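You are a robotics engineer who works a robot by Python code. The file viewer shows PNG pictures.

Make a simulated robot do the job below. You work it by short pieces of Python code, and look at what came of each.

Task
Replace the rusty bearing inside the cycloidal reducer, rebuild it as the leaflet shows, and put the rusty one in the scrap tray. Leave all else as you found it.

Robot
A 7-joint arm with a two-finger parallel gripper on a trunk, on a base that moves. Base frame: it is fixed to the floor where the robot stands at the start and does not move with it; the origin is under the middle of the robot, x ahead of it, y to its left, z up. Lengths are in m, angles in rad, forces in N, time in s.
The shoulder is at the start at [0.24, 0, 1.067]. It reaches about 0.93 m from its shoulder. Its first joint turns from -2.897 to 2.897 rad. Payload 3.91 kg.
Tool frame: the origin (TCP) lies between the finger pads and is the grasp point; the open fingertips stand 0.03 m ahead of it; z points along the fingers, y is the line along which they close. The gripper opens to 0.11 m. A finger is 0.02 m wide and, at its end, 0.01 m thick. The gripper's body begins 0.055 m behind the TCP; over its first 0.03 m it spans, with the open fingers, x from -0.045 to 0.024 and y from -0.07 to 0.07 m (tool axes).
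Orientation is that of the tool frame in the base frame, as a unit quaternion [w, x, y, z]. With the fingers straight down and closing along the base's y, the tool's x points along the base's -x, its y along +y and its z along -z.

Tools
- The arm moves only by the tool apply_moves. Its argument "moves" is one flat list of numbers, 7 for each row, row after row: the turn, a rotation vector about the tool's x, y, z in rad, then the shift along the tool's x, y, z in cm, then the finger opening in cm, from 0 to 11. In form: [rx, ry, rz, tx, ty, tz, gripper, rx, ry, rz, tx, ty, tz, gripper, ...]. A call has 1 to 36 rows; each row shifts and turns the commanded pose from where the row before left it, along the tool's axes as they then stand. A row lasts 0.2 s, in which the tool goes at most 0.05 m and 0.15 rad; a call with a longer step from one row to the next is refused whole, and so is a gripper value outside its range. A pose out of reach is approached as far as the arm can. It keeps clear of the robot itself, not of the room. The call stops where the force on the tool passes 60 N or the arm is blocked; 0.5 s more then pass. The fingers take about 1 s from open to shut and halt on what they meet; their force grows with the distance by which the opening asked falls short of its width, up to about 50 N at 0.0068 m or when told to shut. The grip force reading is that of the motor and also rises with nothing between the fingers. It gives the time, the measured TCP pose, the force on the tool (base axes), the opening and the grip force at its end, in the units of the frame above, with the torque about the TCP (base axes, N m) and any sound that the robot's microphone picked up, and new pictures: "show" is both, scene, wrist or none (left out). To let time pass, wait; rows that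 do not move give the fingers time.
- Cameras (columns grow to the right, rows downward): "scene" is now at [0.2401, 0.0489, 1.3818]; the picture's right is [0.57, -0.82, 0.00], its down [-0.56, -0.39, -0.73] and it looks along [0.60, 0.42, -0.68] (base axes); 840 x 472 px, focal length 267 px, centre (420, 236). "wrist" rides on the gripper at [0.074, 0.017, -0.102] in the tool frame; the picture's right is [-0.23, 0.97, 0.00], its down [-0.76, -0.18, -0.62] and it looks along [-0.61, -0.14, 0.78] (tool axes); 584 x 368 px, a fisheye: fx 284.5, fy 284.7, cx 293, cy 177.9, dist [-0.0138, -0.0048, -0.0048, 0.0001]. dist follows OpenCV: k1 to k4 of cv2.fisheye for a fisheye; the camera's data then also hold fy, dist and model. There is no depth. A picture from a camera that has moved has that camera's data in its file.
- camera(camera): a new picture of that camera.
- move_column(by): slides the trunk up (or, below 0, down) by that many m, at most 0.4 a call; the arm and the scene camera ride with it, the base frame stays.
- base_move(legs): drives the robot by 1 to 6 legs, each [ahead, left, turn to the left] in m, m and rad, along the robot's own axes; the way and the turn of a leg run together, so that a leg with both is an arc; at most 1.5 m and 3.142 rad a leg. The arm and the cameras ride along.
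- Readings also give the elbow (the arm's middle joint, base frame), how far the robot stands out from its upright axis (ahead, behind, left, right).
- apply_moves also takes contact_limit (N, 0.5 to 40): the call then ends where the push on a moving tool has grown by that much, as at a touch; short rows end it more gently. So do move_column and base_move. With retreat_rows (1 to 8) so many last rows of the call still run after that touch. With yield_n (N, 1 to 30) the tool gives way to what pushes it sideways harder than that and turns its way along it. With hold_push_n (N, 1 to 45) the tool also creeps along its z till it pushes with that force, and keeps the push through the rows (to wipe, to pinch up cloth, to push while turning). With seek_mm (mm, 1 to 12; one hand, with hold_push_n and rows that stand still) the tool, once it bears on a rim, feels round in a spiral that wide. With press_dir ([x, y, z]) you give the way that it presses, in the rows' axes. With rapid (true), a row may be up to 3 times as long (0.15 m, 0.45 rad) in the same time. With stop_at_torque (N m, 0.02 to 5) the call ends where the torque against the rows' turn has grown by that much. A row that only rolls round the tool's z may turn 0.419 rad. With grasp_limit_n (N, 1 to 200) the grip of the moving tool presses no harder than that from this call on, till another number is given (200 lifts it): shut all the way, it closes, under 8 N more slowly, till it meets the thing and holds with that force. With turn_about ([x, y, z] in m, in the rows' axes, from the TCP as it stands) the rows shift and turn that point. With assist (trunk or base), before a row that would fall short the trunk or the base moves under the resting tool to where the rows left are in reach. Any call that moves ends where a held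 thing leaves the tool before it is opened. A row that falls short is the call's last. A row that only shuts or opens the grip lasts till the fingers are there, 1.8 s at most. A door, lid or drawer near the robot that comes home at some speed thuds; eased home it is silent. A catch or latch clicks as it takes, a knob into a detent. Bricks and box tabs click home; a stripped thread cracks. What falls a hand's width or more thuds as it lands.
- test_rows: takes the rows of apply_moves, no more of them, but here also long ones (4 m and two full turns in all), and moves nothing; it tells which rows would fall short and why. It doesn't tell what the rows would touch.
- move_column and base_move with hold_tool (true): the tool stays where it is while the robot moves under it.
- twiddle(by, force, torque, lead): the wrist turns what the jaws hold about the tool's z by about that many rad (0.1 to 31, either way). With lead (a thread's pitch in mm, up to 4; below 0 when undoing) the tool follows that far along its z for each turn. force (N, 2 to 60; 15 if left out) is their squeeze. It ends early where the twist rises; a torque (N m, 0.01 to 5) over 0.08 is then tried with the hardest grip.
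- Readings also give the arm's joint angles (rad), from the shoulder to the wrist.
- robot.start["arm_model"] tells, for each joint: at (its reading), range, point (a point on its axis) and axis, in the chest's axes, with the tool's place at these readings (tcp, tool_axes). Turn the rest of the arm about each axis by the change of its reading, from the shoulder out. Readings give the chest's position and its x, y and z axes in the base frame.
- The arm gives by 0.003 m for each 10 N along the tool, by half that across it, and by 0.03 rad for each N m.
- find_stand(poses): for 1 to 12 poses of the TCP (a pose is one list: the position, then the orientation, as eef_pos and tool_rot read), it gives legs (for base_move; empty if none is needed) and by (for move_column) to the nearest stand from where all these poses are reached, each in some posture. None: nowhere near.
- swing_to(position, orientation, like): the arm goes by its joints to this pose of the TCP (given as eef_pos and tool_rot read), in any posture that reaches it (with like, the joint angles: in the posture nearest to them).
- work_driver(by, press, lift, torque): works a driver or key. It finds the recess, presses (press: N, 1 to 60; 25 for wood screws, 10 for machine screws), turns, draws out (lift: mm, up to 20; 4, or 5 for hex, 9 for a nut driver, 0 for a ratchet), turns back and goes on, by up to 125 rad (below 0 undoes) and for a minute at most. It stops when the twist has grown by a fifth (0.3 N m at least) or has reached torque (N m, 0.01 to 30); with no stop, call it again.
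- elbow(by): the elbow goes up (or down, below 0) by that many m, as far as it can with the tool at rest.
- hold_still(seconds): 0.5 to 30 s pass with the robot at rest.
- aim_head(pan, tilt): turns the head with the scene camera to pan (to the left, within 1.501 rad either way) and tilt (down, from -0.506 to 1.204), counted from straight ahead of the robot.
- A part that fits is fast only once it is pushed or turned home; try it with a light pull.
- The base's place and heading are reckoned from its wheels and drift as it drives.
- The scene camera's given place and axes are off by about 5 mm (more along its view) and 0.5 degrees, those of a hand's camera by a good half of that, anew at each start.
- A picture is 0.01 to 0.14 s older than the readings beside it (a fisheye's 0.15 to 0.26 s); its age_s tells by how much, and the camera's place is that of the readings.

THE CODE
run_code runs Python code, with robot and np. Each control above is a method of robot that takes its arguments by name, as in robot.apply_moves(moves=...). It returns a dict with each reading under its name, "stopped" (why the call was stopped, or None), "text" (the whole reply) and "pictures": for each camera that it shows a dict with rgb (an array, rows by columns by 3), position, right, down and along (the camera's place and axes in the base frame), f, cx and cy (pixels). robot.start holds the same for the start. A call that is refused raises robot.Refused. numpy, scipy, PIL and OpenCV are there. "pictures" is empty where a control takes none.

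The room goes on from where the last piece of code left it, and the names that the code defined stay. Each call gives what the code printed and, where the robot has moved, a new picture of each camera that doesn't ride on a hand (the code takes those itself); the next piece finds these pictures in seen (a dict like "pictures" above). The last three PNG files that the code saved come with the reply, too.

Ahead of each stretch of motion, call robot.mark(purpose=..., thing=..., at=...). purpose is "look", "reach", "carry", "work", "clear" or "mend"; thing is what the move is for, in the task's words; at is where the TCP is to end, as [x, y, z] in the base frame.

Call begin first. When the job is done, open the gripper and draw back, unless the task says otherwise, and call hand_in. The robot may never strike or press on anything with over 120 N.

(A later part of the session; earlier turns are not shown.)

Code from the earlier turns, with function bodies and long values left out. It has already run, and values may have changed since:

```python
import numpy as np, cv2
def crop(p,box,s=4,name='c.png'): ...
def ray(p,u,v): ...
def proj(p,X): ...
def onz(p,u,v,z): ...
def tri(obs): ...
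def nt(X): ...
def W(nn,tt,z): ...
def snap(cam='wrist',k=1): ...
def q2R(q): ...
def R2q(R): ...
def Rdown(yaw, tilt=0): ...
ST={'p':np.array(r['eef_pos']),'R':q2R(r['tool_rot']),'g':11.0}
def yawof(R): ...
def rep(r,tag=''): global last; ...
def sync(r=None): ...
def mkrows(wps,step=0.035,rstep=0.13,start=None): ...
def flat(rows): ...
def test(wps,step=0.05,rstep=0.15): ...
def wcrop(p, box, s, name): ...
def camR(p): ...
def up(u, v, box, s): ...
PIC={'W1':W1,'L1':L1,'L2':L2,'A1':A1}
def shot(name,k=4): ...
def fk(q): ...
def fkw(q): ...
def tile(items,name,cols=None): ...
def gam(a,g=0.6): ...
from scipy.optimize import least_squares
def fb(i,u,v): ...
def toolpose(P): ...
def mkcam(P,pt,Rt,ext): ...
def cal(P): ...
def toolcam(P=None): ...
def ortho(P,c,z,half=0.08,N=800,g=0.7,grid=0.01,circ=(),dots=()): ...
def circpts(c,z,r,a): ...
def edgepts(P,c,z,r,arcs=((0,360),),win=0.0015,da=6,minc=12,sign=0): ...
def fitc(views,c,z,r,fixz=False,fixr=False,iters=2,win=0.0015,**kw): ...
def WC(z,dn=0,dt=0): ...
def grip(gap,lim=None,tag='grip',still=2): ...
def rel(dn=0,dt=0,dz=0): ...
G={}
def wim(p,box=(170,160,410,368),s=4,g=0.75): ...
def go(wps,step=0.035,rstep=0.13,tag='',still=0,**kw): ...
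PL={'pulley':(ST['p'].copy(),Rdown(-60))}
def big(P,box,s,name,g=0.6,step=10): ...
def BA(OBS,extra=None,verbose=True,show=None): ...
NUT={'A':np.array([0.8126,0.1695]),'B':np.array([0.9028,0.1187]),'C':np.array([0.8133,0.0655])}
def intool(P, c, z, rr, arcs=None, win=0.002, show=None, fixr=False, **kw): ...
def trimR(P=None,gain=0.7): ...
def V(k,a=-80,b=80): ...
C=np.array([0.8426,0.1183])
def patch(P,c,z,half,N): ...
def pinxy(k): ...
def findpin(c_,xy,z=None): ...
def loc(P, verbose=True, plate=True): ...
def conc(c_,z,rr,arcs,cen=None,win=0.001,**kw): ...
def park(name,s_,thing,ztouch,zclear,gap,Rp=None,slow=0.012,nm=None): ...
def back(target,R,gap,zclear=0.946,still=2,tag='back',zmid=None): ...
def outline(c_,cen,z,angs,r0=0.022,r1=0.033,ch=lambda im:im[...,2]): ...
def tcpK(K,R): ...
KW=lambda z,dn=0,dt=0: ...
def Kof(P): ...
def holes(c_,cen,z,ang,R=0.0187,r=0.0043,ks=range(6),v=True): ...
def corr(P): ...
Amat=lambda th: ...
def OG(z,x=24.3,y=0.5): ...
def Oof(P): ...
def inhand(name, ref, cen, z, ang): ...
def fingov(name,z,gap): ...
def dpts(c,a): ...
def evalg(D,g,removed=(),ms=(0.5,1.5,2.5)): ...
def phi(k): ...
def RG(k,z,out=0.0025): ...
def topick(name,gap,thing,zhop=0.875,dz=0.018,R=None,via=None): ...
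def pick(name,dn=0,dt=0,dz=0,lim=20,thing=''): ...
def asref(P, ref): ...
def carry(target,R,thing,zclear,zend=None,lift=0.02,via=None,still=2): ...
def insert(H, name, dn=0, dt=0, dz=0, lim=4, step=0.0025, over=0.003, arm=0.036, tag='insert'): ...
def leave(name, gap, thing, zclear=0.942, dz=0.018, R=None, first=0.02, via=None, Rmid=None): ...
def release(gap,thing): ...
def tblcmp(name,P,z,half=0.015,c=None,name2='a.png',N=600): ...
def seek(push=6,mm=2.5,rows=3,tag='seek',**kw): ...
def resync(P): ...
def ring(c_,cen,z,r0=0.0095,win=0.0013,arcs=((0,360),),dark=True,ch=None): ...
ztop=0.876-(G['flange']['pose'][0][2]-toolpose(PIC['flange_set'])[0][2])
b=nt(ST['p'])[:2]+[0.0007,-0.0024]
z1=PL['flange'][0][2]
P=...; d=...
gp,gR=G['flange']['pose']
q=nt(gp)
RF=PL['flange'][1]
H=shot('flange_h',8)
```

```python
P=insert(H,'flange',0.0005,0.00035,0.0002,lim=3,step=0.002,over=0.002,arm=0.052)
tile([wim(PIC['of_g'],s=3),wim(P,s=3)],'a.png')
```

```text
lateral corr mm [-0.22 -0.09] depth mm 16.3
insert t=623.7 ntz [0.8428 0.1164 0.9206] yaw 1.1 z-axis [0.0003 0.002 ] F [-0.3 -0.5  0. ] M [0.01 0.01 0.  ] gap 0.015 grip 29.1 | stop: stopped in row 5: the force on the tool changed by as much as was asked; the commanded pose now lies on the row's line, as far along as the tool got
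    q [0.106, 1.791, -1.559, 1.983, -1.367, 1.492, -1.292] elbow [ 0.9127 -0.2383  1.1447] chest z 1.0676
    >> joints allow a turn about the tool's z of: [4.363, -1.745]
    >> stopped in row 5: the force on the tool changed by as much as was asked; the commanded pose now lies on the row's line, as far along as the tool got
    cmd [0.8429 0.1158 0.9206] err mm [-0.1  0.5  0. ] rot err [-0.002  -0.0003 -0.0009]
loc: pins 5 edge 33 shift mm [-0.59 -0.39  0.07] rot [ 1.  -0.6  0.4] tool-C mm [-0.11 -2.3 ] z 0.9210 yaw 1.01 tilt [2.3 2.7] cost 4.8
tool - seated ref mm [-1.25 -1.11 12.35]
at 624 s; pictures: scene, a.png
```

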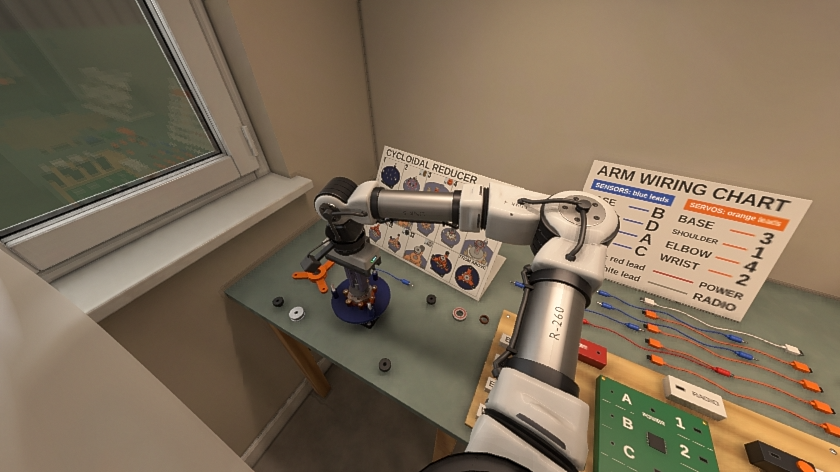

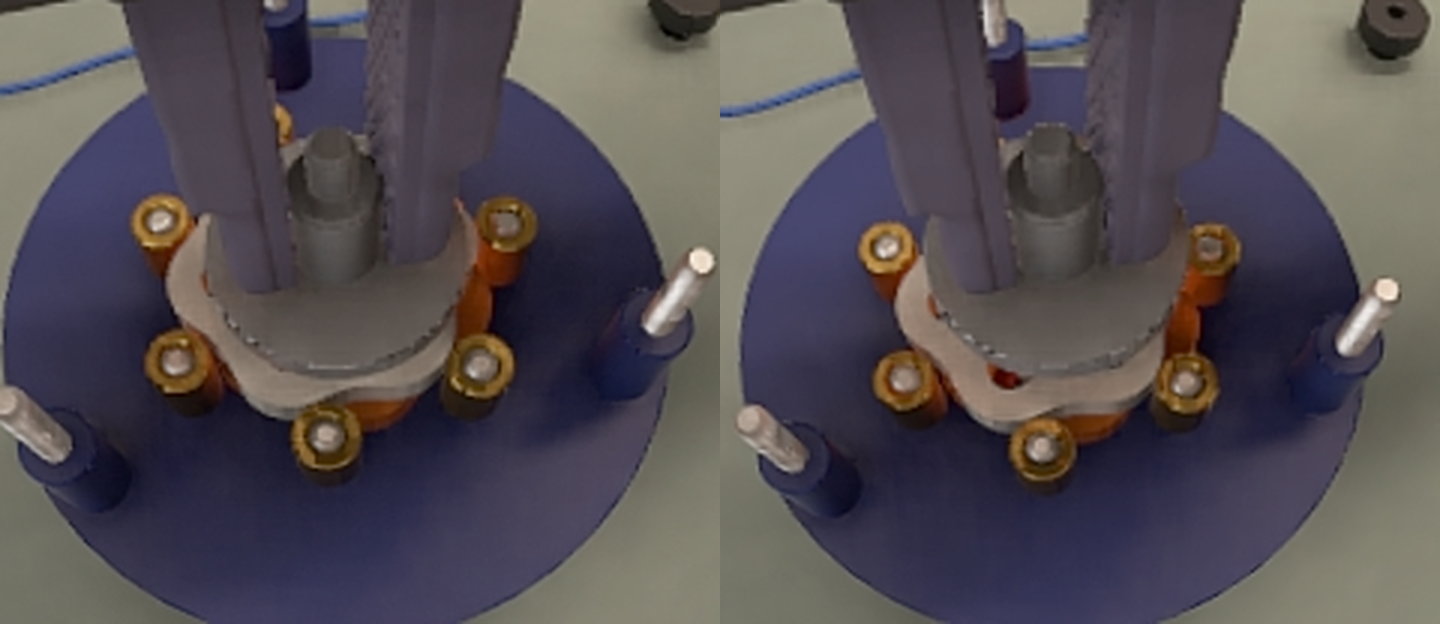

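```python
r=go([(rel(0.0005,0.0006,0.0003),None)],tag='trim',contact_limit=4,still=2)
H=shot('flange_h2',8); c_=loc(H); p,R=H['loc']; e=nt((p+R[:,2]*0.052)-(gp+gR[:,2]*0.052))+[0.0005,0.00035,0]; print('pin error',e*1e3)
if abs(e[1])<0.00045 and abs(e[0])<0.0008:
    r=go([(rel(0,0,-e[2]-0.002),None,None,0.0016)],tag='insert',contact_limit=3)
    H=shot('flange_in2',8); c_=loc(H); p,R=H['loc']; e=nt((p+R[:,2]*0.052)-(gp+gR[:,2]*0.052))+[0.0005,0.00035,0]; print('pin error',e*1e3)
tile([wim(PIC['of_g'],s=3),wim(H,s=3)],'a.png')
```

```text
trim t=624.4 ntz [0.8428 0.1164 0.9206] yaw 1.1 z-axis [0.0003 0.002 ] F [ 1.1  0.2 -0.2] M [-0.01  0.    0.03] gap 0.015 grip 28.7 | stop: None
    q [0.106, 1.791, -1.559, 1.983, -1.367, 1.492, -1.292] elbow [ 0.9127 -0.2383  1.1447] chest z 1.0677
    >> mean force: [-0.04, -0.23, -0.18]
    >> joints allow a turn about the tool's z of: [4.363, -1.745]
    cmd [0.8434 0.1164 0.9209] err mm [-0.6 -0.1 -0.3] rot err [-0.002  -0.0003 -0.0009]
loc: pins 5 edge 33 shift mm [-0.62 -0.35  0.12] rot [ 1.  -0.6  0.3] tool-C mm [-0.1  -2.27] z 0.9211 yaw 1.01 tilt [2.2 2.7] cost 4.0
pin error [-0.7144 -0.5263 12.5905]
at 624 s; pictures: scene, a.png
```

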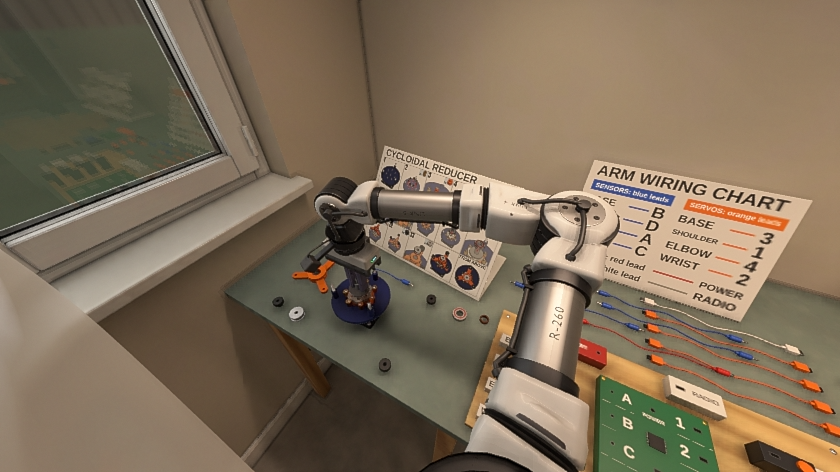

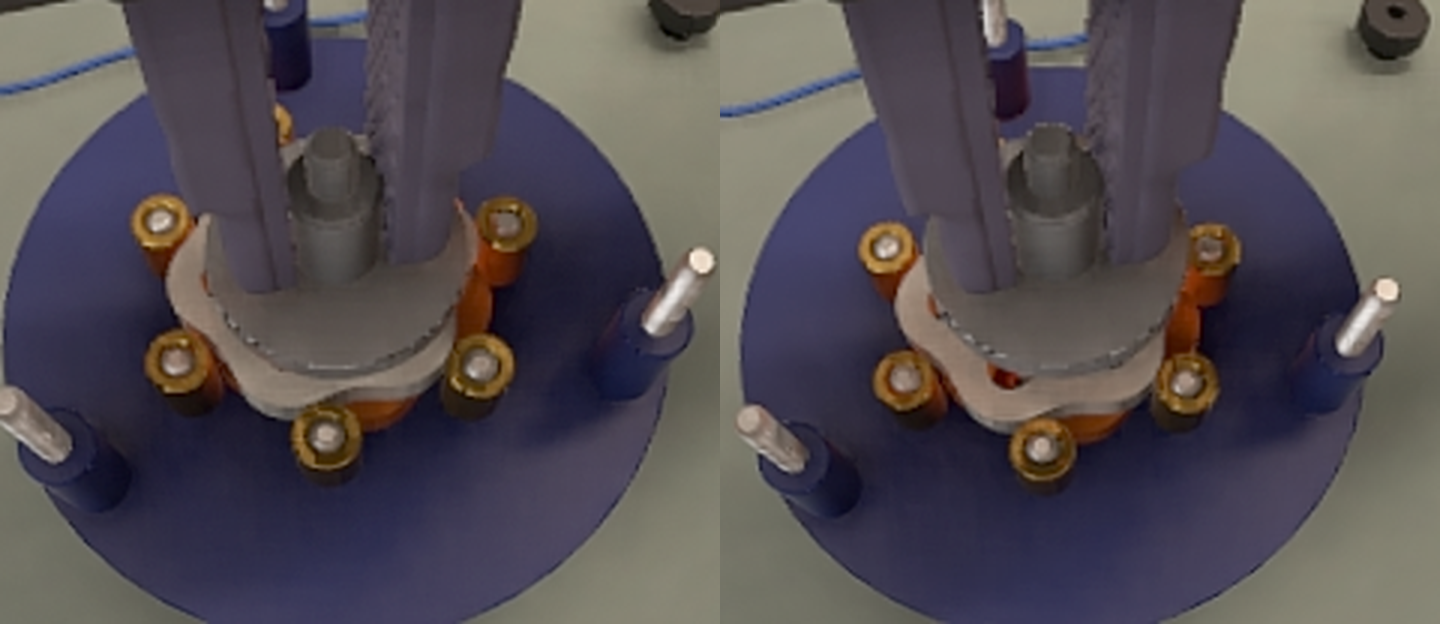

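```python
def pinerr(name):
    H=shot(name,8); c_=loc(H); p,R=H['loc']; e=nt((p+R[:,2]*0.052)-(gp+gR[:,2]*0.052))+[0.0005,0.00035,0]; print('pin error',e*1e3); return H,e
r=go([(rel(0.0003,0.0003,0),None),(rel(0.0003,0.0003,-0.0145),None,None,0.0015)],tag='insert',contact_limit=3.5)
H,e=pinerr('flange_in2')
tile([wim(PIC['of_g'],s=3),wim(H,s=3)],'a.png')
```

```text
insert t=627.0 ntz [0.8437 0.1167 0.9075] yaw 1.1 z-axis [0.0003 0.002 ] F [0.1 0.6 0. ] M [-0.01 -0.01 -0.03] gap 0.015 grip 29.3 | stop: None
    q [0.105, 1.775, -1.585, 1.984, -1.391, 1.477, -1.29] elbow [ 0.9186 -0.2355  1.1428] chest z 1.0676
    >> joints allow a turn about the tool's z of: [4.363, -1.745]
    cmd [0.8437 0.1167 0.9064] err mm [ 0.  -0.1  1.1] rot err [-0.002  -0.0003 -0.0009]
loc: pins 5 edge 34 shift mm [-0.26 -0.06  0.67] rot [ 2. -1.  1.] tool-C mm [ 0.8  -2.04] z 0.9085 yaw 1.07 tilt [2.2 3.5] cost 9.2
pin error [ 0.1779 -0.2533 -0.0064]
at 627 s; pictures: scene, a.png
```

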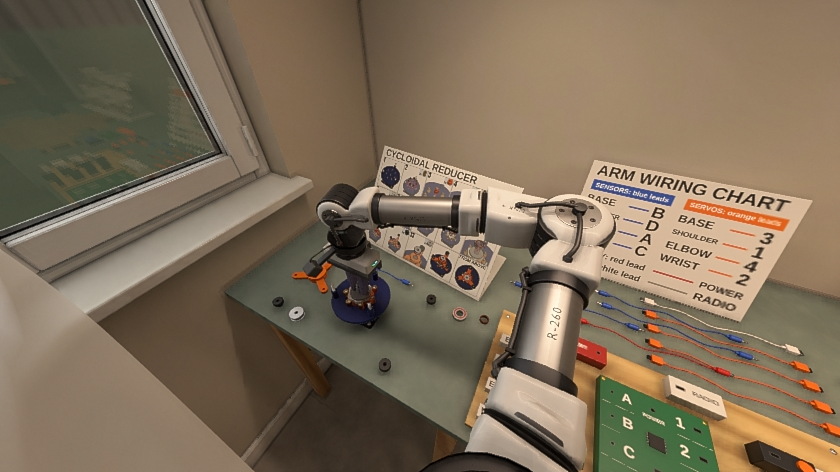

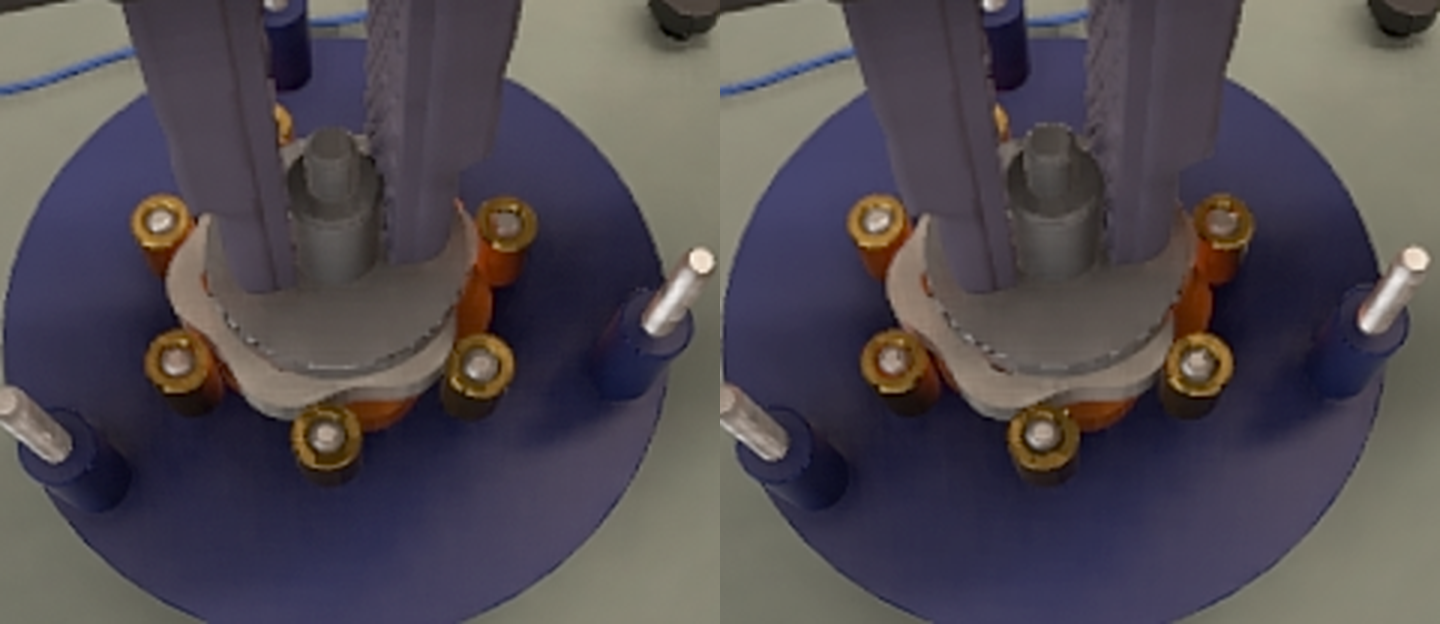

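```python
release(2.6,'output flange'); P=shot('flange_done',6); c_=loc(P)
xf=fitc([(c_,((-150,-115),(115,150),(-60,60)))],C,0.876,0.024,fixz=True,win=0.002); print('flange - C',(xf[:2]-C)*1e3)
P=leave('bigbrg',4.5,'red bearing',zclear=0.953,dz=0.018)
red=lambda im: im[...,0]-im[...,1]
zb=0.8855-(G['bigbrg']['pose'][0][2]-toolpose(PIC['bigbrg_set'])[0][2]); print('top on table',zb)
tblcmp('bigbrg',P,zb,half=0.025)
for k in ('bigbrg_set','bigbrg_rel','bigbrg_pk0'):
    Q=PIC[k]; pt=toolpose(Q)[0]; x=ring(cal(Q),(0.94,-0.10),zb,r0=0.0128,win=0.003,dark=False,ch=red); print(k,'ring - tool',((x[:2]-nt(pt)[:2])*1e3).round(2))
```

```text
open t=627.8 ntz [0.8437 0.1167 0.9074] yaw 1.1 z-axis [0.0003 0.002 ] F [ 0.1 -0.3 -0.1] M [ 0.   -0.02 -0.02] gap 0.0261 grip 0.0 | stop: None
    q [0.105, 1.773, -1.585, 1.984, -1.391, 1.477, -1.29] elbow [ 0.9186 -0.2355  1.1428] chest z 1.0677
    >> mean force: [0.34, -0.18, -0.26]
    >> joints allow a turn about the tool's z of: [4.363, -1.745]
loc: pins 4 edge 31 shift mm [-0.36  0.03  0.15] rot [ 1.2 -0.4  1. ] tool-C mm [ 0.7  -1.95] z 0.9079 yaw 1.07 tilt [1.3 2.9] cost 4.9
circle [0.843  0.1173 0.876  0.0247] n [20] med err mm 0.17
flange - C [ 0.3763 -1.0437]
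to bigbrg t=631.1 ntz [ 0.942  -0.0999  0.8506] yaw 1.1 z-axis [0.0006 0.004 ] F [ 0.4 -1.1  1. ] M [-0.01  0.    0.01] gap 0.0452 grip 0.1 | stop: None
    q [0.731, 1.642, -1.648, 2.154, -1.553, 1.466, -1.744] elbow [ 0.8523 -0.4495  1.089 ] chest z 1.0677
    >> mean force: [0.24, 0.08, -0.37]
    >> joints allow a turn about the tool's z of: [4.712, -1.222]
    cmd [ 0.94   -0.1     0.8495] err mm [2.  0.1 1.1] rot err [-0.0039 -0.0006 -0.0009]
top on table 0.809474463002666
tool now - tool at release mm [ 0.5 -0.2 19.1]
ring [ 0.9417 -0.0997  0.0131] -C mm [  99.08 -218.01] n 60 med 0.01
bigbrg_set ring - tool [0.71 0.08]
ring [ 0.9417 -0.0997  0.013 ] -C mm [  99.09 -218.02] n 60 med 0.01
bigbrg_rel ring - tool [0.69 0.08]
ring [ 0.9415 -0.1001  0.0131] -C mm [  98.91 -218.38] n 60 med 0.00
bigbrg_pk0 ring - tool [-0.04 -0.03]
at 631 s; pictures: scene, a.png
```

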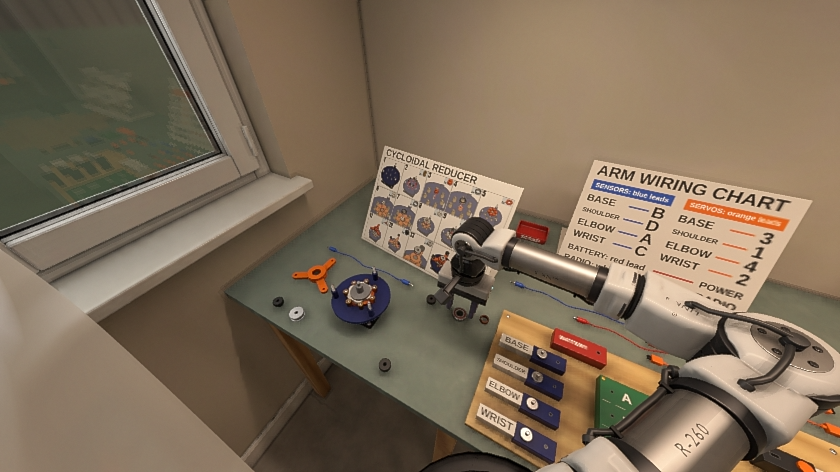

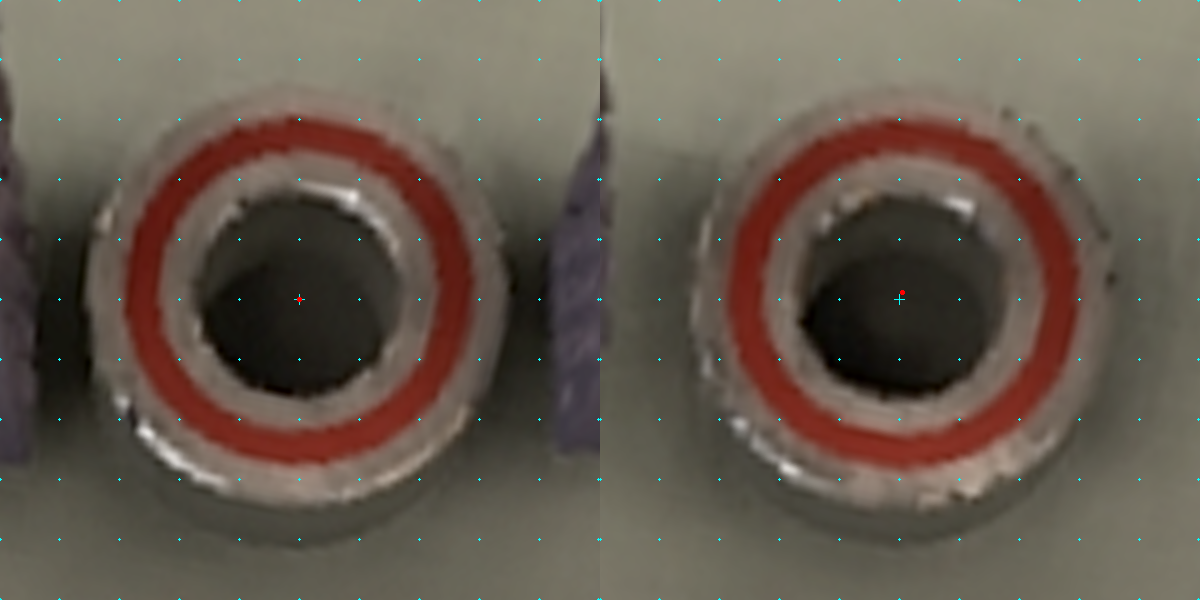

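```python
P=pick('bigbrg',0,0,0,28)
pt=toolpose(P)[0]; x=ring(cal(P),(0.9415,-0.10),zb,r0=0.0130,win=0.003,dark=False,ch=red); db=x[:2]-nt(pt)[:2]; print('ring - tool',(db*1e3).round(2),pt[2]); zb_off=pt[2]-zb
Q=PIC['bg_g']; cq=loc(Q); xq=ring(cq,C,0.8855,r0=0.013,win=0.003,dark=False,ch=red); print('ref ring - tool',((xq[:2]-nt(Q['loc'][0])[:2])*1e3).round(2))
if 0.032<last['finger_gap']<0.036:
    tb=xf[:2]-db
    r=carry(W(tb[0],tb[1],0.931),RF,'red bearing',0.958,zend=0.9075)
    H=shot('bigbrg_h',8); c_=loc(H); zt=H['loc'][0][2]-zb_off; x=ring(c_,nt(H['loc'][0])[:2],zt,r0=0.013,win=0.003,dark=False,ch=red)
    tile([wim(Q,s=3),wim(H,s=3)],'a.png')
    tile([ortho(loc(PIC[k],False),C,0.9103,0.012,500,grid=0.002) for k in ('bg_g','flange_done','bigbrg_h')],'b.png')
```

```text
down t=632.5 ntz [ 0.9404 -0.0985  0.8331] yaw 1.1 z-axis [0.0006 0.004 ] F [-0.5  0.7 -0.5] M [0.   0.   0.03] gap 0.0452 grip 0.0 | stop: None
    q [0.726, 1.621, -1.686, 2.154, -1.592, 1.443, -1.735] elbow [ 0.8535 -0.4481  1.0792] chest z 1.0677
    >> joints allow a turn about the tool's z of: [4.712, -1.222]
    cmd [ 0.94   -0.1     0.8315] err mm [0.4 1.5 1.6] rot err [-0.0039 -0.0006 -0.0009]
grip t=634.0 ntz [ 0.9403 -0.0986  0.8329] yaw 1.1 z-axis [0.0006 0.004 ] F [ 0.7  0.9 -0.5] M [-0.03 -0.01  0.01] gap 0.0338 grip 28.8 | stop: None
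    q [0.728, 1.621, -1.686, 2.154, -1.593, 1.443, -1.735] elbow [ 0.8535 -0.4481  1.0792] chest z 1.0677
    >> mean force: [0.12, 0.01, 0.11]
    >> joints allow a turn about the tool's z of: [4.712, -1.222]
ring [ 0.9419 -0.099   0.0131] -C mm [  99.28 -217.33] n 60 med 0.01
ring - tool [1.72 0.15] 0.8330560456264063
loc: pins 4 edge 32 shift mm [-0.16 -1.56  0.11] rot [ 0.9 -0.3  0.7] tool-C mm [-0.63 -0.92] z 0.9075 yaw 1.11 tilt [-4.4  3. ] cost 5.8
ring [0.8428 0.1176 0.0132] -C mm [ 0.19 -0.67] n 53 med 0.03
ref ring - tool [0.82 0.25]
carry t=637.7 ntz [0.8406 0.1183 0.9319] yaw 1.1 z-axis [0.0006 0.004 ] F [-0.8  0.2 -0.1] M [0.02 0.   0.  ] gap 0.0338 grip 29.7 | stop: None
    q [0.105, 1.815, -1.548, 1.977, -1.34, 1.494, -1.295] elbow [ 0.9119 -0.236   1.1561] chest z 1.0677
    >> mean force: [0.52, 0.15, -0.74]
    >> joints allow a turn about the tool's z of: [4.363, -1.745]
    cmd [0.8413 0.1171 0.931 ] err mm [-0.7  1.2  0.9] rot err [-0.0039 -0.0006 -0.0009]
loc: pins 4 edge 34 shift mm [-0.04 -0.31 -0.18] rot [ 0.5 -0.5  0.4] tool-C mm [-1.67 -0.85] z 0.9320 yaw 1.05 tilt [1.7 3.9] cost 2.6
ring [0.8427 0.1176 0.0131] -C mm [ 0.06 -0.67] n 60 med 0.00
at 638 s; pictures: scene, a.png, b.png
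```

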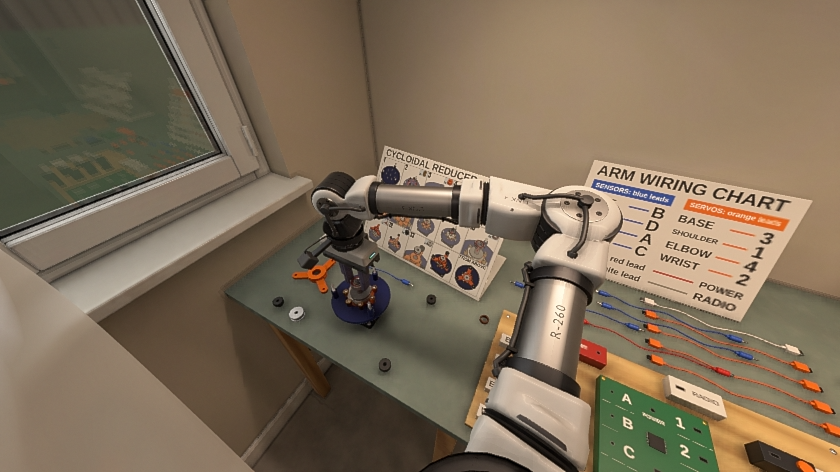

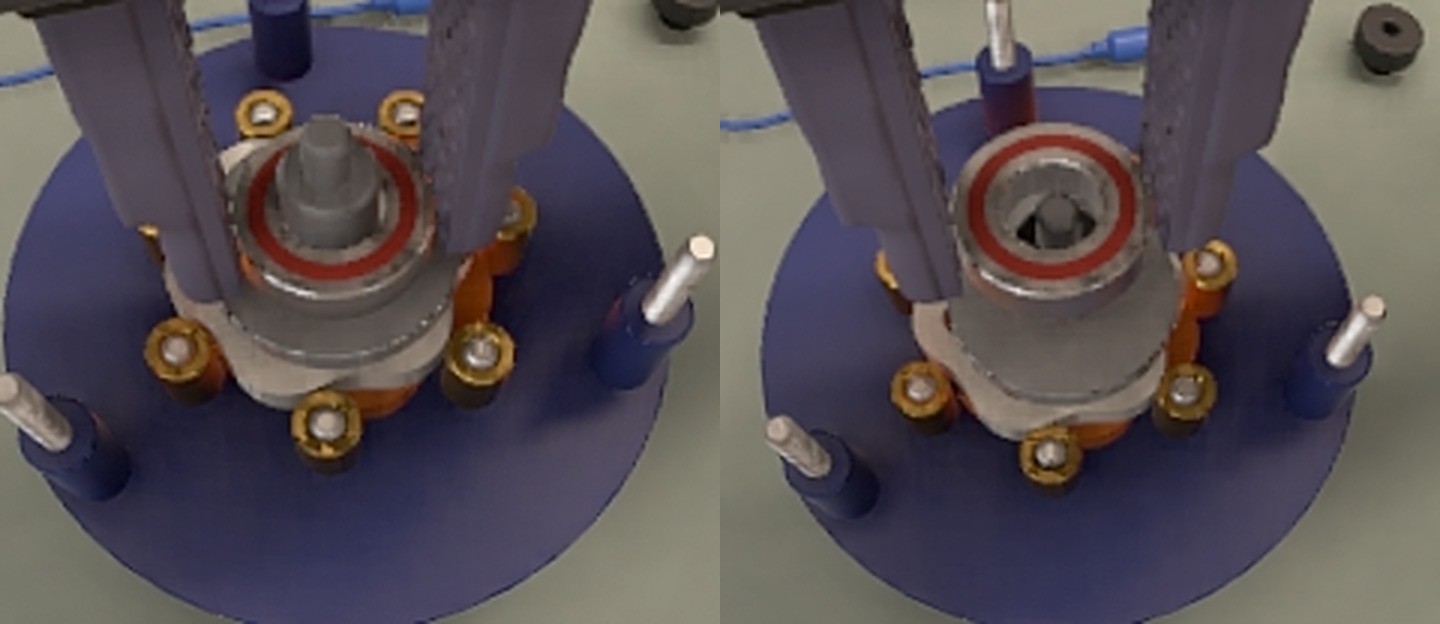

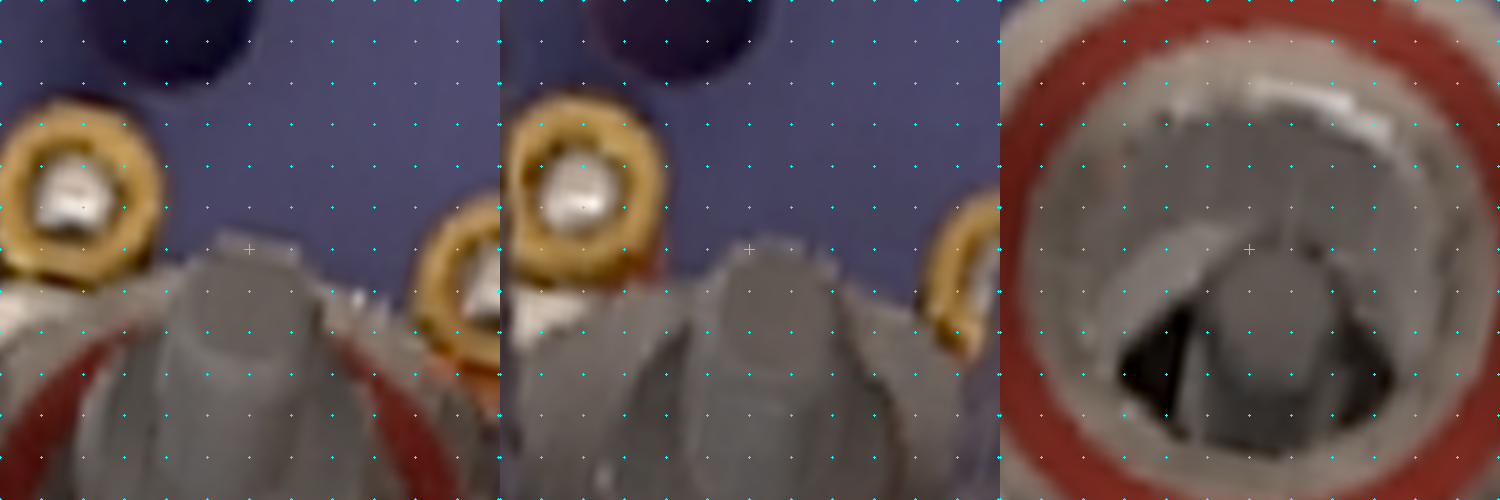

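```python
r=go([(rel(0.0002,-0.0006,-0.002),None),(rel(0.0002,-0.0006,-0.0255),None,None,0.0025)],tag='insert',contact_limit=3.5)
P=shot('bigbrg_in',8); c_=loc(P); zt=P['loc'][0][2]-zb_off; print('top',zt); x=ring(c_,nt(P['loc'][0])[:2]+db,zt,r0=0.013,win=0.003,dark=False,ch=red)
if zt>0.8875:
    robot.mark(purpose='work',thing='red bearing',at=WC(0.909,-0.0015,-0.0013).tolist())
    r=seek(6,2.0); P=shot('bigbrg_in2',8); c_=loc(P); resync(P); zt=P['loc'][0][2]-zb_off; print('top',zt); x=ring(c_,nt(P['loc'][0])[:2]+db,zt,r0=0.013,win=0.003,dark=False,ch=red)
tile([wim(Q,s=3),wim(P,s=3)],'a.png')
```

```text
insert t=640.3 ntz [0.8421 0.1163 0.9085] yaw 1.1 z-axis [0.0009 0.0059] F [ 0.4 -0.3  2.3] M [-0.01  0.03 -0.01] gap 0.0338 grip 29.4 | stop: None
    q [0.106, 1.787, -1.592, 1.991, -1.384, 1.463, -1.286] elbow [ 0.9151 -0.2404  1.1462] chest z 1.0677
    >> joints allow a turn about the tool's z of: [4.363, -1.745]
    cmd [0.8415 0.1165 0.9055] err mm [ 0.7 -0.2  3. ] rot err [-0.0059 -0.001  -0.0009]
loc: pins 5 edge 29 shift mm [-0.05 -0.62 -0.39] rot [ 1.  -0.3 -0. ] tool-C mm [-1.03 -2.86] z 0.9078 yaw 1.06 tilt [2.7 5.4] cost 6.4
top 0.8842324061839271
ring [0.8434 0.1157 0.0132] -C mm [ 0.84 -2.61] n 51 med 0.01
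at 640 s; pictures: scene, a.png
```

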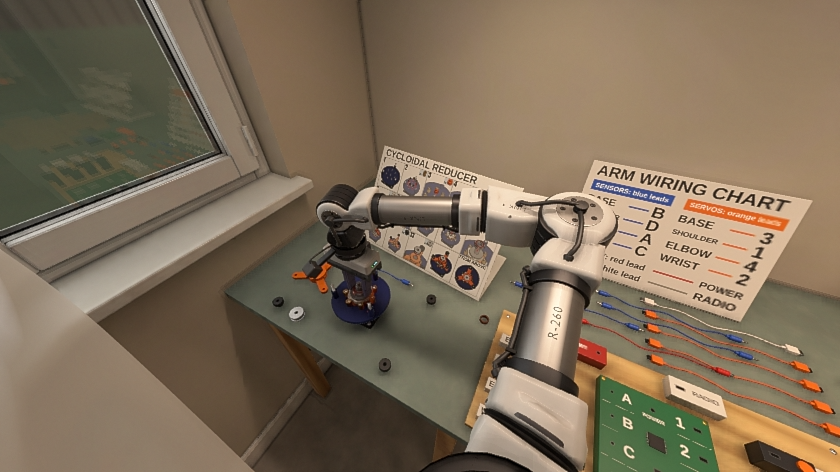

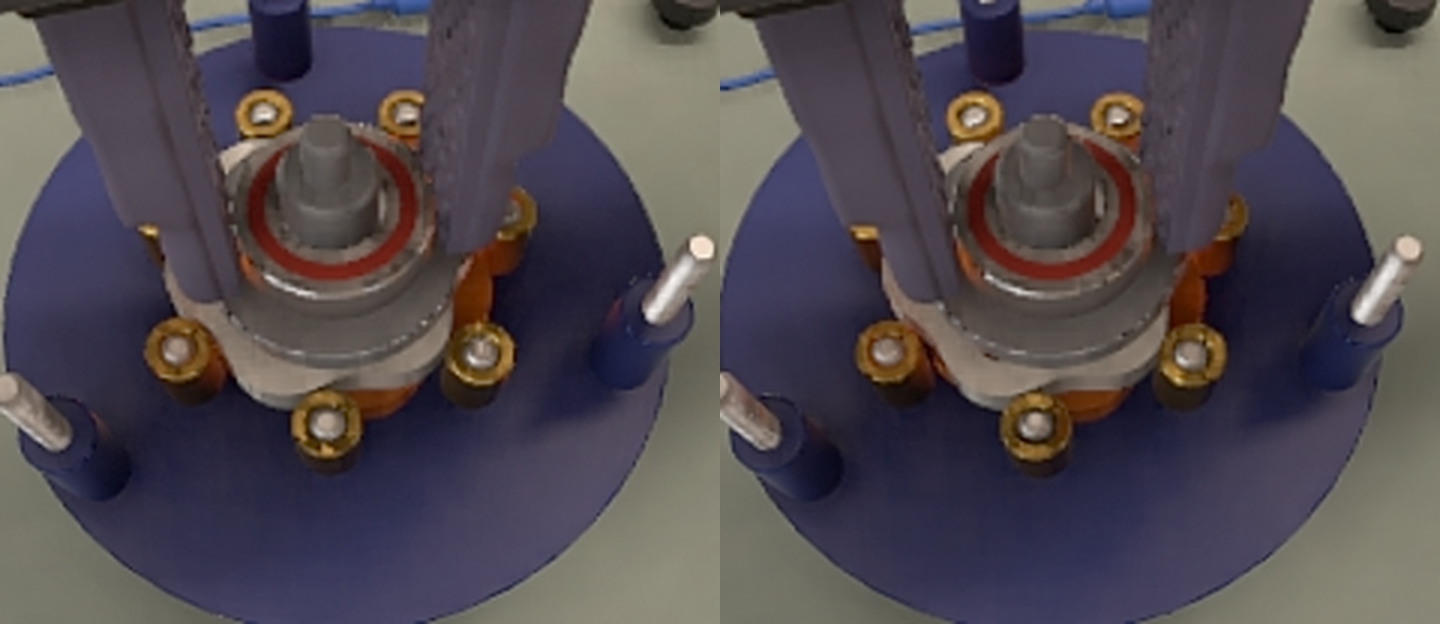

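```python
r=go([(rel(-0.0002,0.0019,0.002),None,None,0.0015)],tag='centre',contact_limit=5,still=2)
P=shot('bigbrg_in3',8); c_=loc(P); x=ring(c_,nt(P['loc'][0])[:2]+db,0.8855,r0=0.013,win=0.003,dark=False,ch=red)
tile([wim(Q,s=3),wim(P,s=3)],'a.png')
c0=loc(PIC['bg0']); ring(c0,C,0.8855,r0=0.013,win=0.003,dark=False,ch=red)
```

```text
centre t=641.3 ntz [0.8416 0.1184 0.9077] yaw 1.1 z-axis [0.0006 0.004 ] F [-0.1  0.7 -0.7] M [ 0.01 -0.01  0.01] gap 0.0338 grip 29.5 | stop: None
    q [0.099, 1.787, -1.59, 1.986, -1.382, 1.464, -1.288] elbow [ 0.9153 -0.2353  1.1483] chest z 1.0676
    >> mean force: [-0.15, -0.05, -0.35]
    >> joints allow a turn about the tool's z of: [4.363, -1.745]
    cmd [0.8413 0.1184 0.9075] err mm [0.3 0.  0.2] rot err [-0.0039 -0.0006 -0.0009]
loc: pins 4 edge 29 shift mm [ 0.01 -0.97  0.43] rot [ 1.  -0.6 -0.3] tool-C mm [-1.03 -0.77] z 0.9088 yaw 1.03 tilt [1.7 5.6] cost 4.5
ring [0.8432 0.1177 0.0132] -C mm [ 0.65 -0.6 ] n 53 med 0.02
loc: pins 6 edge 36 shift mm [-0.14  0.02  0.1 ] rot [ 0.7 -0.2  1.9] tool-C mm [1.46 0.45] z 0.9439 yaw 1.12 tilt [3.  5.8] cost 5.3
ring [0.8427 0.1181 0.0132] -C mm [ 0.06 -0.21] n 56 med 0.01
at 641 s; pictures: scene, a.png
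```

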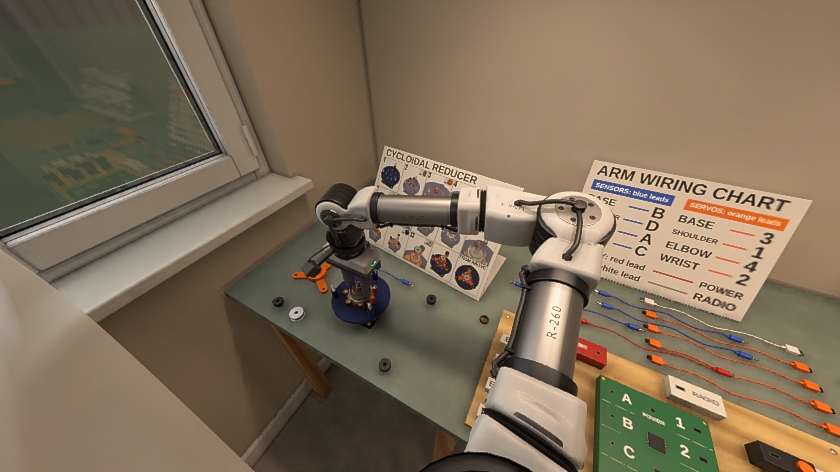

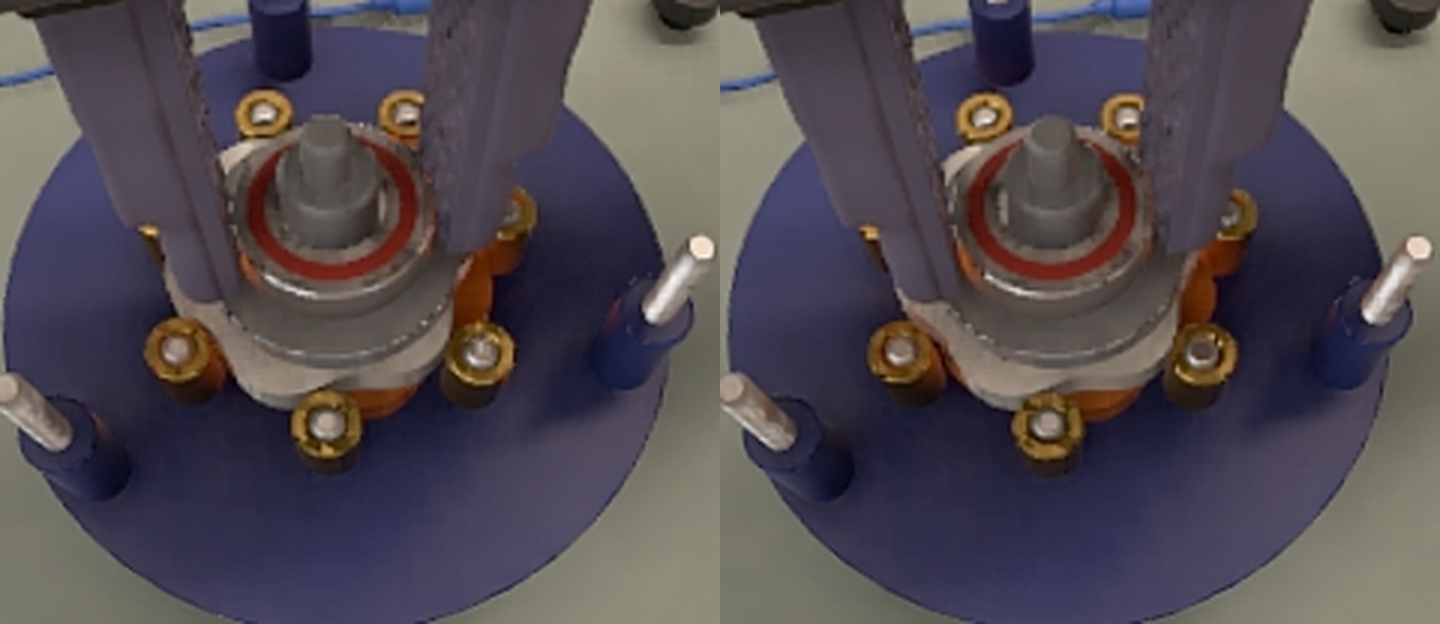

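```python
release(4.3,'red bearing'); P=shot('bigbrg_done',6); c_=loc(P); xr=ring(c_,C,0.8855,r0=0.013,win=0.003,dark=False,ch=red)
P=leave('cover',6.0,'cover',zclear=0.95,dz=0.018)
zc=0.8953-(PIC['cv_g']['loc'][0][2]-toolpose(PIC['cv_set'])[0][2]); print('hub top on table',zc)
c0=nt(toolpose(PIC['cv_rel'])[0])[:2]
tile([ortho(cal(q),c0,zc,0.075,800,grid=0.01,dots=[nt(toolpose(q)[0])[:2]]) for q in (PIC['cv_rel'],P)],'a.png')
print('tool now - tool at release mm',(nt(toolpose(P)[0]-toolpose(PIC['cv_rel'])[0])*1e3).round(1))
tile([wim(PIC['cv_g'],box=(120,120,460,368),s=2.5),wim(PIC['cv_set'],box=(120,120,460,368),s=2.5)],'b.png')
```

```text
open t=642.1 ntz [0.8414 0.1188 0.9077] yaw 1.1 z-axis [0.0006 0.004 ] F [-0.4 -0.9  0. ] M [ 0.05 -0.01  0.03] gap 0.0429 grip 0.1 | stop: None
    q [0.099, 1.787, -1.59, 1.984, -1.382, 1.464, -1.288] elbow [ 0.9142 -0.2361  1.1452] chest z 1.0677
    >> mean force: [0.22, -0.1, -0.42]
    >> joints allow a turn about the tool's z of: [4.363, -1.745]
loc: pins 5 edge 28 shift mm [ 0.19 -0.97  0.15] rot [ 1.1 -0.7  0. ] tool-C mm [-1.04 -0.39] z 0.9085 yaw 1.05 tilt [1.9 5.7] cost 7.5
ring [0.8421 0.1185 0.0131] -C mm [-0.51  0.17] n 50 med 0.01
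to cover t=645.2 ntz [0.8643 0.3012 0.86  ] yaw 1.1 z-axis [0.0006 0.004 ] F [-1.   0.4 -0.8] M [-0.01 -0.01  0.  ] gap 0.0599 grip 0.1 | stop: None
    q [-0.41, 1.672, -1.712, 1.309, -1.438, 1.461, -1.457] elbow [ 0.877  -0.0584  1.1   ] chest z 1.0677
    >> mean force: [-0.41, -0.23, -0.08]
    >> joints allow a turn about the tool's z of: [4.538, -1.396]
    cmd [0.865  0.3    0.8585] err mm [-0.7  1.2  1.5] rot err [-0.0039 -0.0006 -0.0009]
hub top on table 0.8168968578330018
tool now - tool at release mm [-0.4 -0.2 20.2]
at 645 s; pictures: scene, a.png, b.png
```

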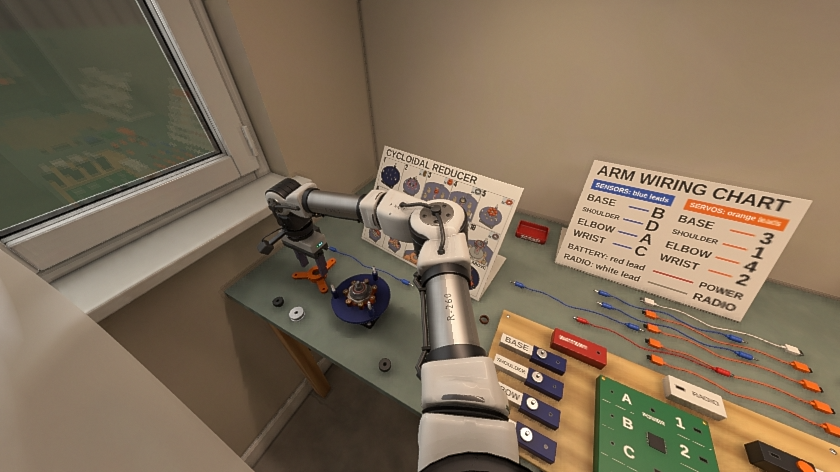

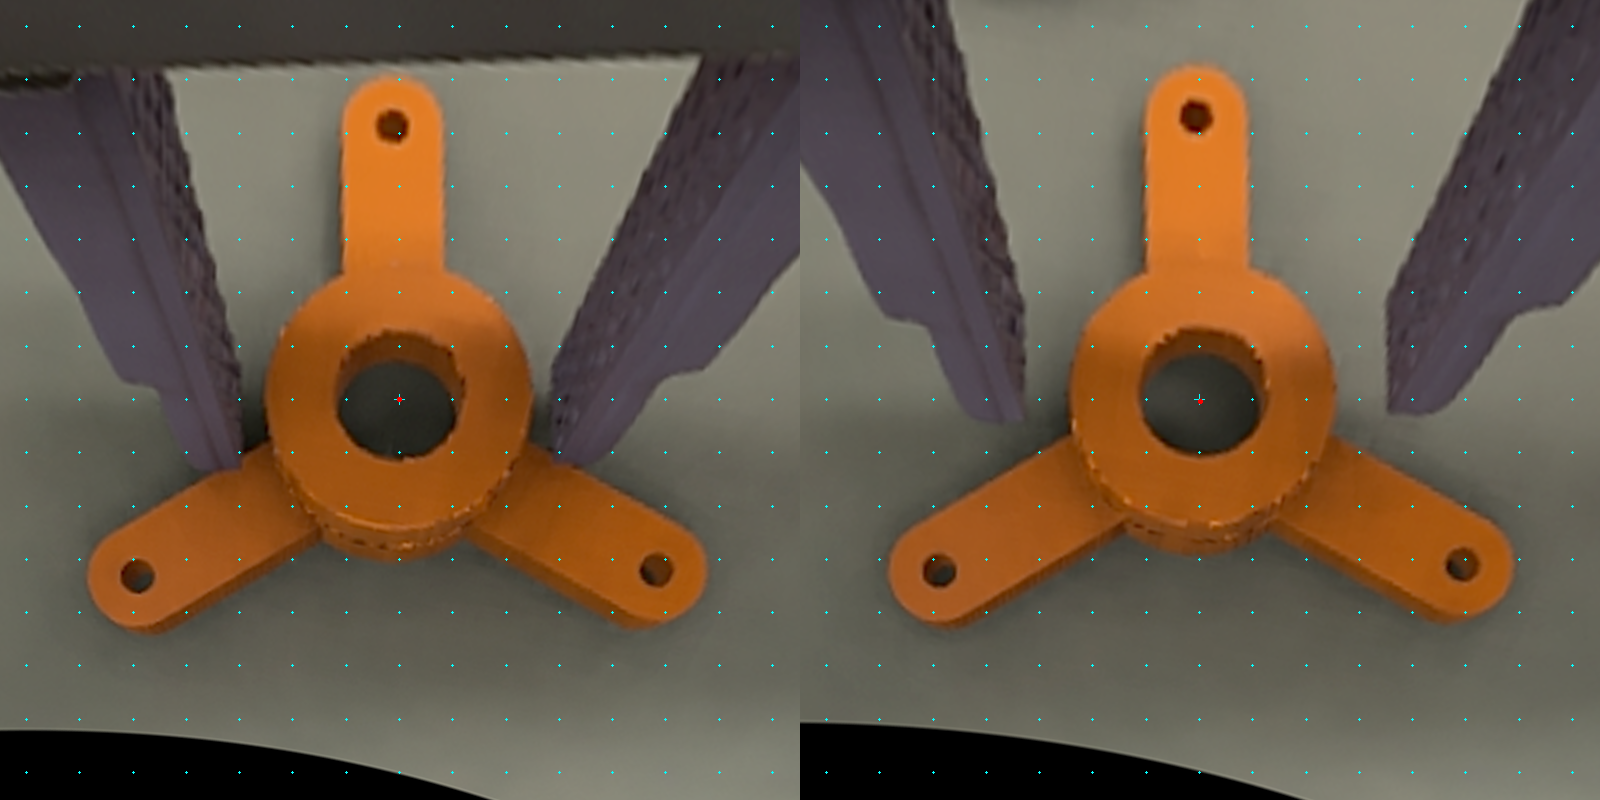

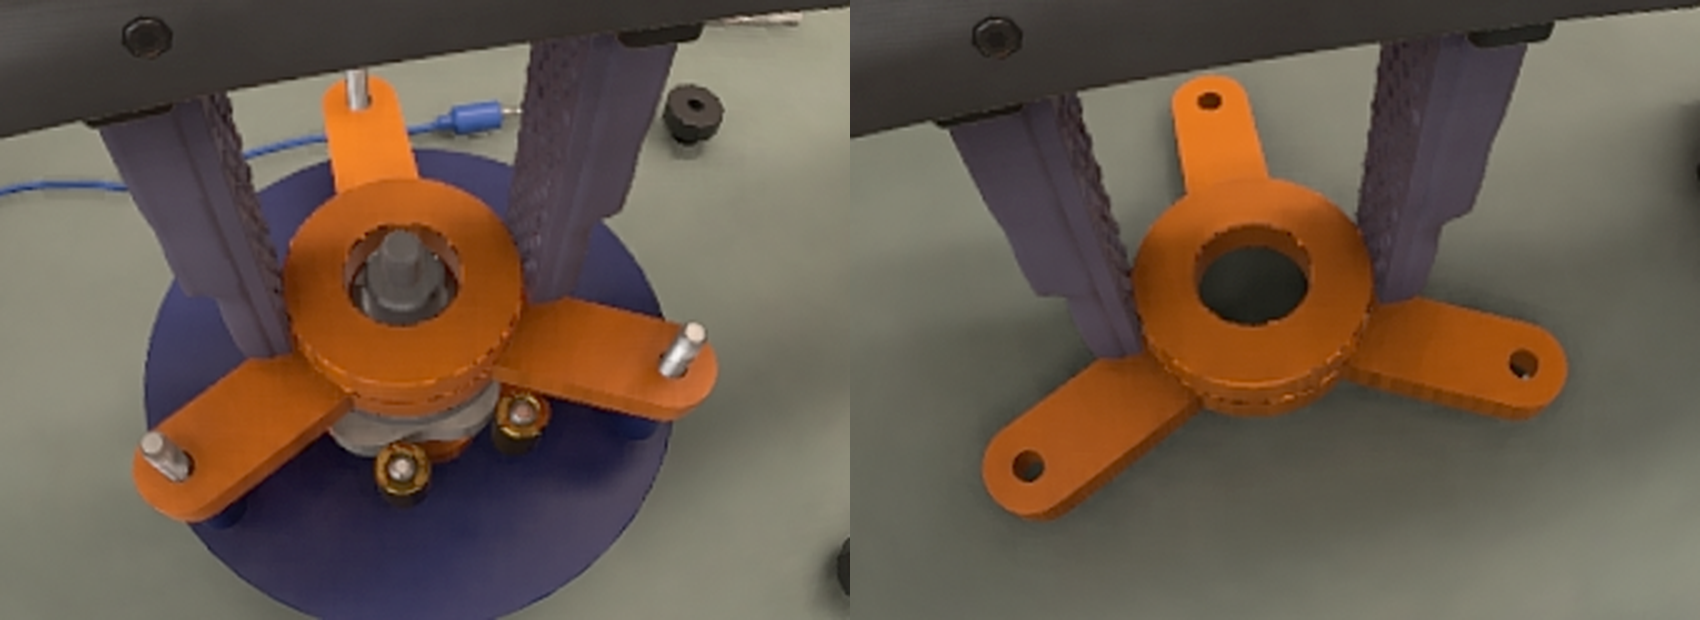

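```python
P=pick('cover',0.0005,-0.0003,0.0005,40)
def covholes(c_,cen,z,a0=0.7,v=True):
    out=[]
    for k in range(3):
        a=np.radians(a0+120*k); x=np.array([*(np.array(cen)+0.060*np.array([np.cos(a),np.sin(a)])),0.0033])
        for it in range(4):
            e=edgepts(c_,x[:2],z,x[2],win=0.002 if it==0 else 0.0012,da=15,sign=1,minc=4)
            Qp=np.array([nt(onz(c_,*uv,z))[:2] for uv in e])
            x=least_squares(lambda y:np.r_[(np.linalg.norm(Qp-y[:2],axis=1)-y[2])/.0002,(y[2]-0.0033)/.0002],x,loss='cauchy',x_scale=1e-3).x
        out.append(x)
    out=np.array(out); m=out[:,:2].mean(0); d=out[:,:2]-m; ang=(np.degrees(np.arctan2(d[:,1],d[:,0]))-120*np.arange(3)+180)%360-180
    if v: print('cover centre - C',((m-C)*1e3).round(2),'R',(np.linalg.norm(d,axis=1)*1e3).round(2),'ang',ang.round(2),'r',(out[:,2]*1e3).round(2))
    return m,ang.mean(),out
loc(PIC['cv_g'])
for k in ('cv_set','cover_pk1'):
    PIC[k]['dz']=0; covholes(asref(PIC[k],'cv_g'),C,0.8865)
print([( (np.array(NUT[k])-C)*1e3).round(2) for k in 'BAC'])
tile([wim(PIC['cv_set'],box=(120,120,460,368),s=2.5),wim(P,box=(120,120,460,368),s=2.5)],'a.png')
```

```text
down t=646.6 ntz [0.8645 0.2993 0.843 ] yaw 1.1 z-axis [0.0006 0.004 ] F [-0.3 -0.1  0.6] M [ 0.    0.01 -0.02] gap 0.0599 grip 0.1 | stop: None
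    q [-0.41, 1.649, -1.728, 1.307, -1.456, 1.438, -1.459] elbow [ 0.8782 -0.0584  1.0889] chest z 1.0677
    >> joints allow a turn about the tool's z of: [4.538, -1.396]
    cmd [0.8655 0.2997 0.841 ] err mm [-1.  -0.4  2. ] rot err [-0.0039 -0.0006 -0.0009]
grip t=648.0 ntz [0.8644 0.2993 0.8429] yaw 1.1 z-axis [0.0006 0.004 ] F [ 0.2  0.6 -0.6] M [ 0.   -0.03  0.02] gap 0.0486 grip 39.5 | stop: None
    q [-0.41, 1.649, -1.728, 1.307, -1.456, 1.436, -1.459] elbow [ 0.8782 -0.0584  1.0889] chest z 1.0677
    >> mean force: [-0.26, -0.15, -0.07]
    >> joints allow a turn about the tool's z of: [4.538, -1.396]
loc: pins 2 edge 27 shift mm [-1.06 -0.62  0.02] rot [0.7 0.3 0.6] tool-C mm [-0.27 -0.43] z 0.9187 yaw 1.12 tilt [2.1 2.7] cost 2.1
cover centre - C [-0.05 -0.28] R [59.8  60.12 60.04] ang [0.62 0.54 0.85] r [3.34 3.41 3.35]
cover centre - C [-1.51 -0.06] R [58.69 58.91 58.86] ang [0.69 0.62 0.84] r [3.23 3.33 3.35]
[array([60.2,  0.4]), array([-30. ,  51.2]), array([-29.3, -52.8])]
at 648 s; pictures: scene, a.png
```

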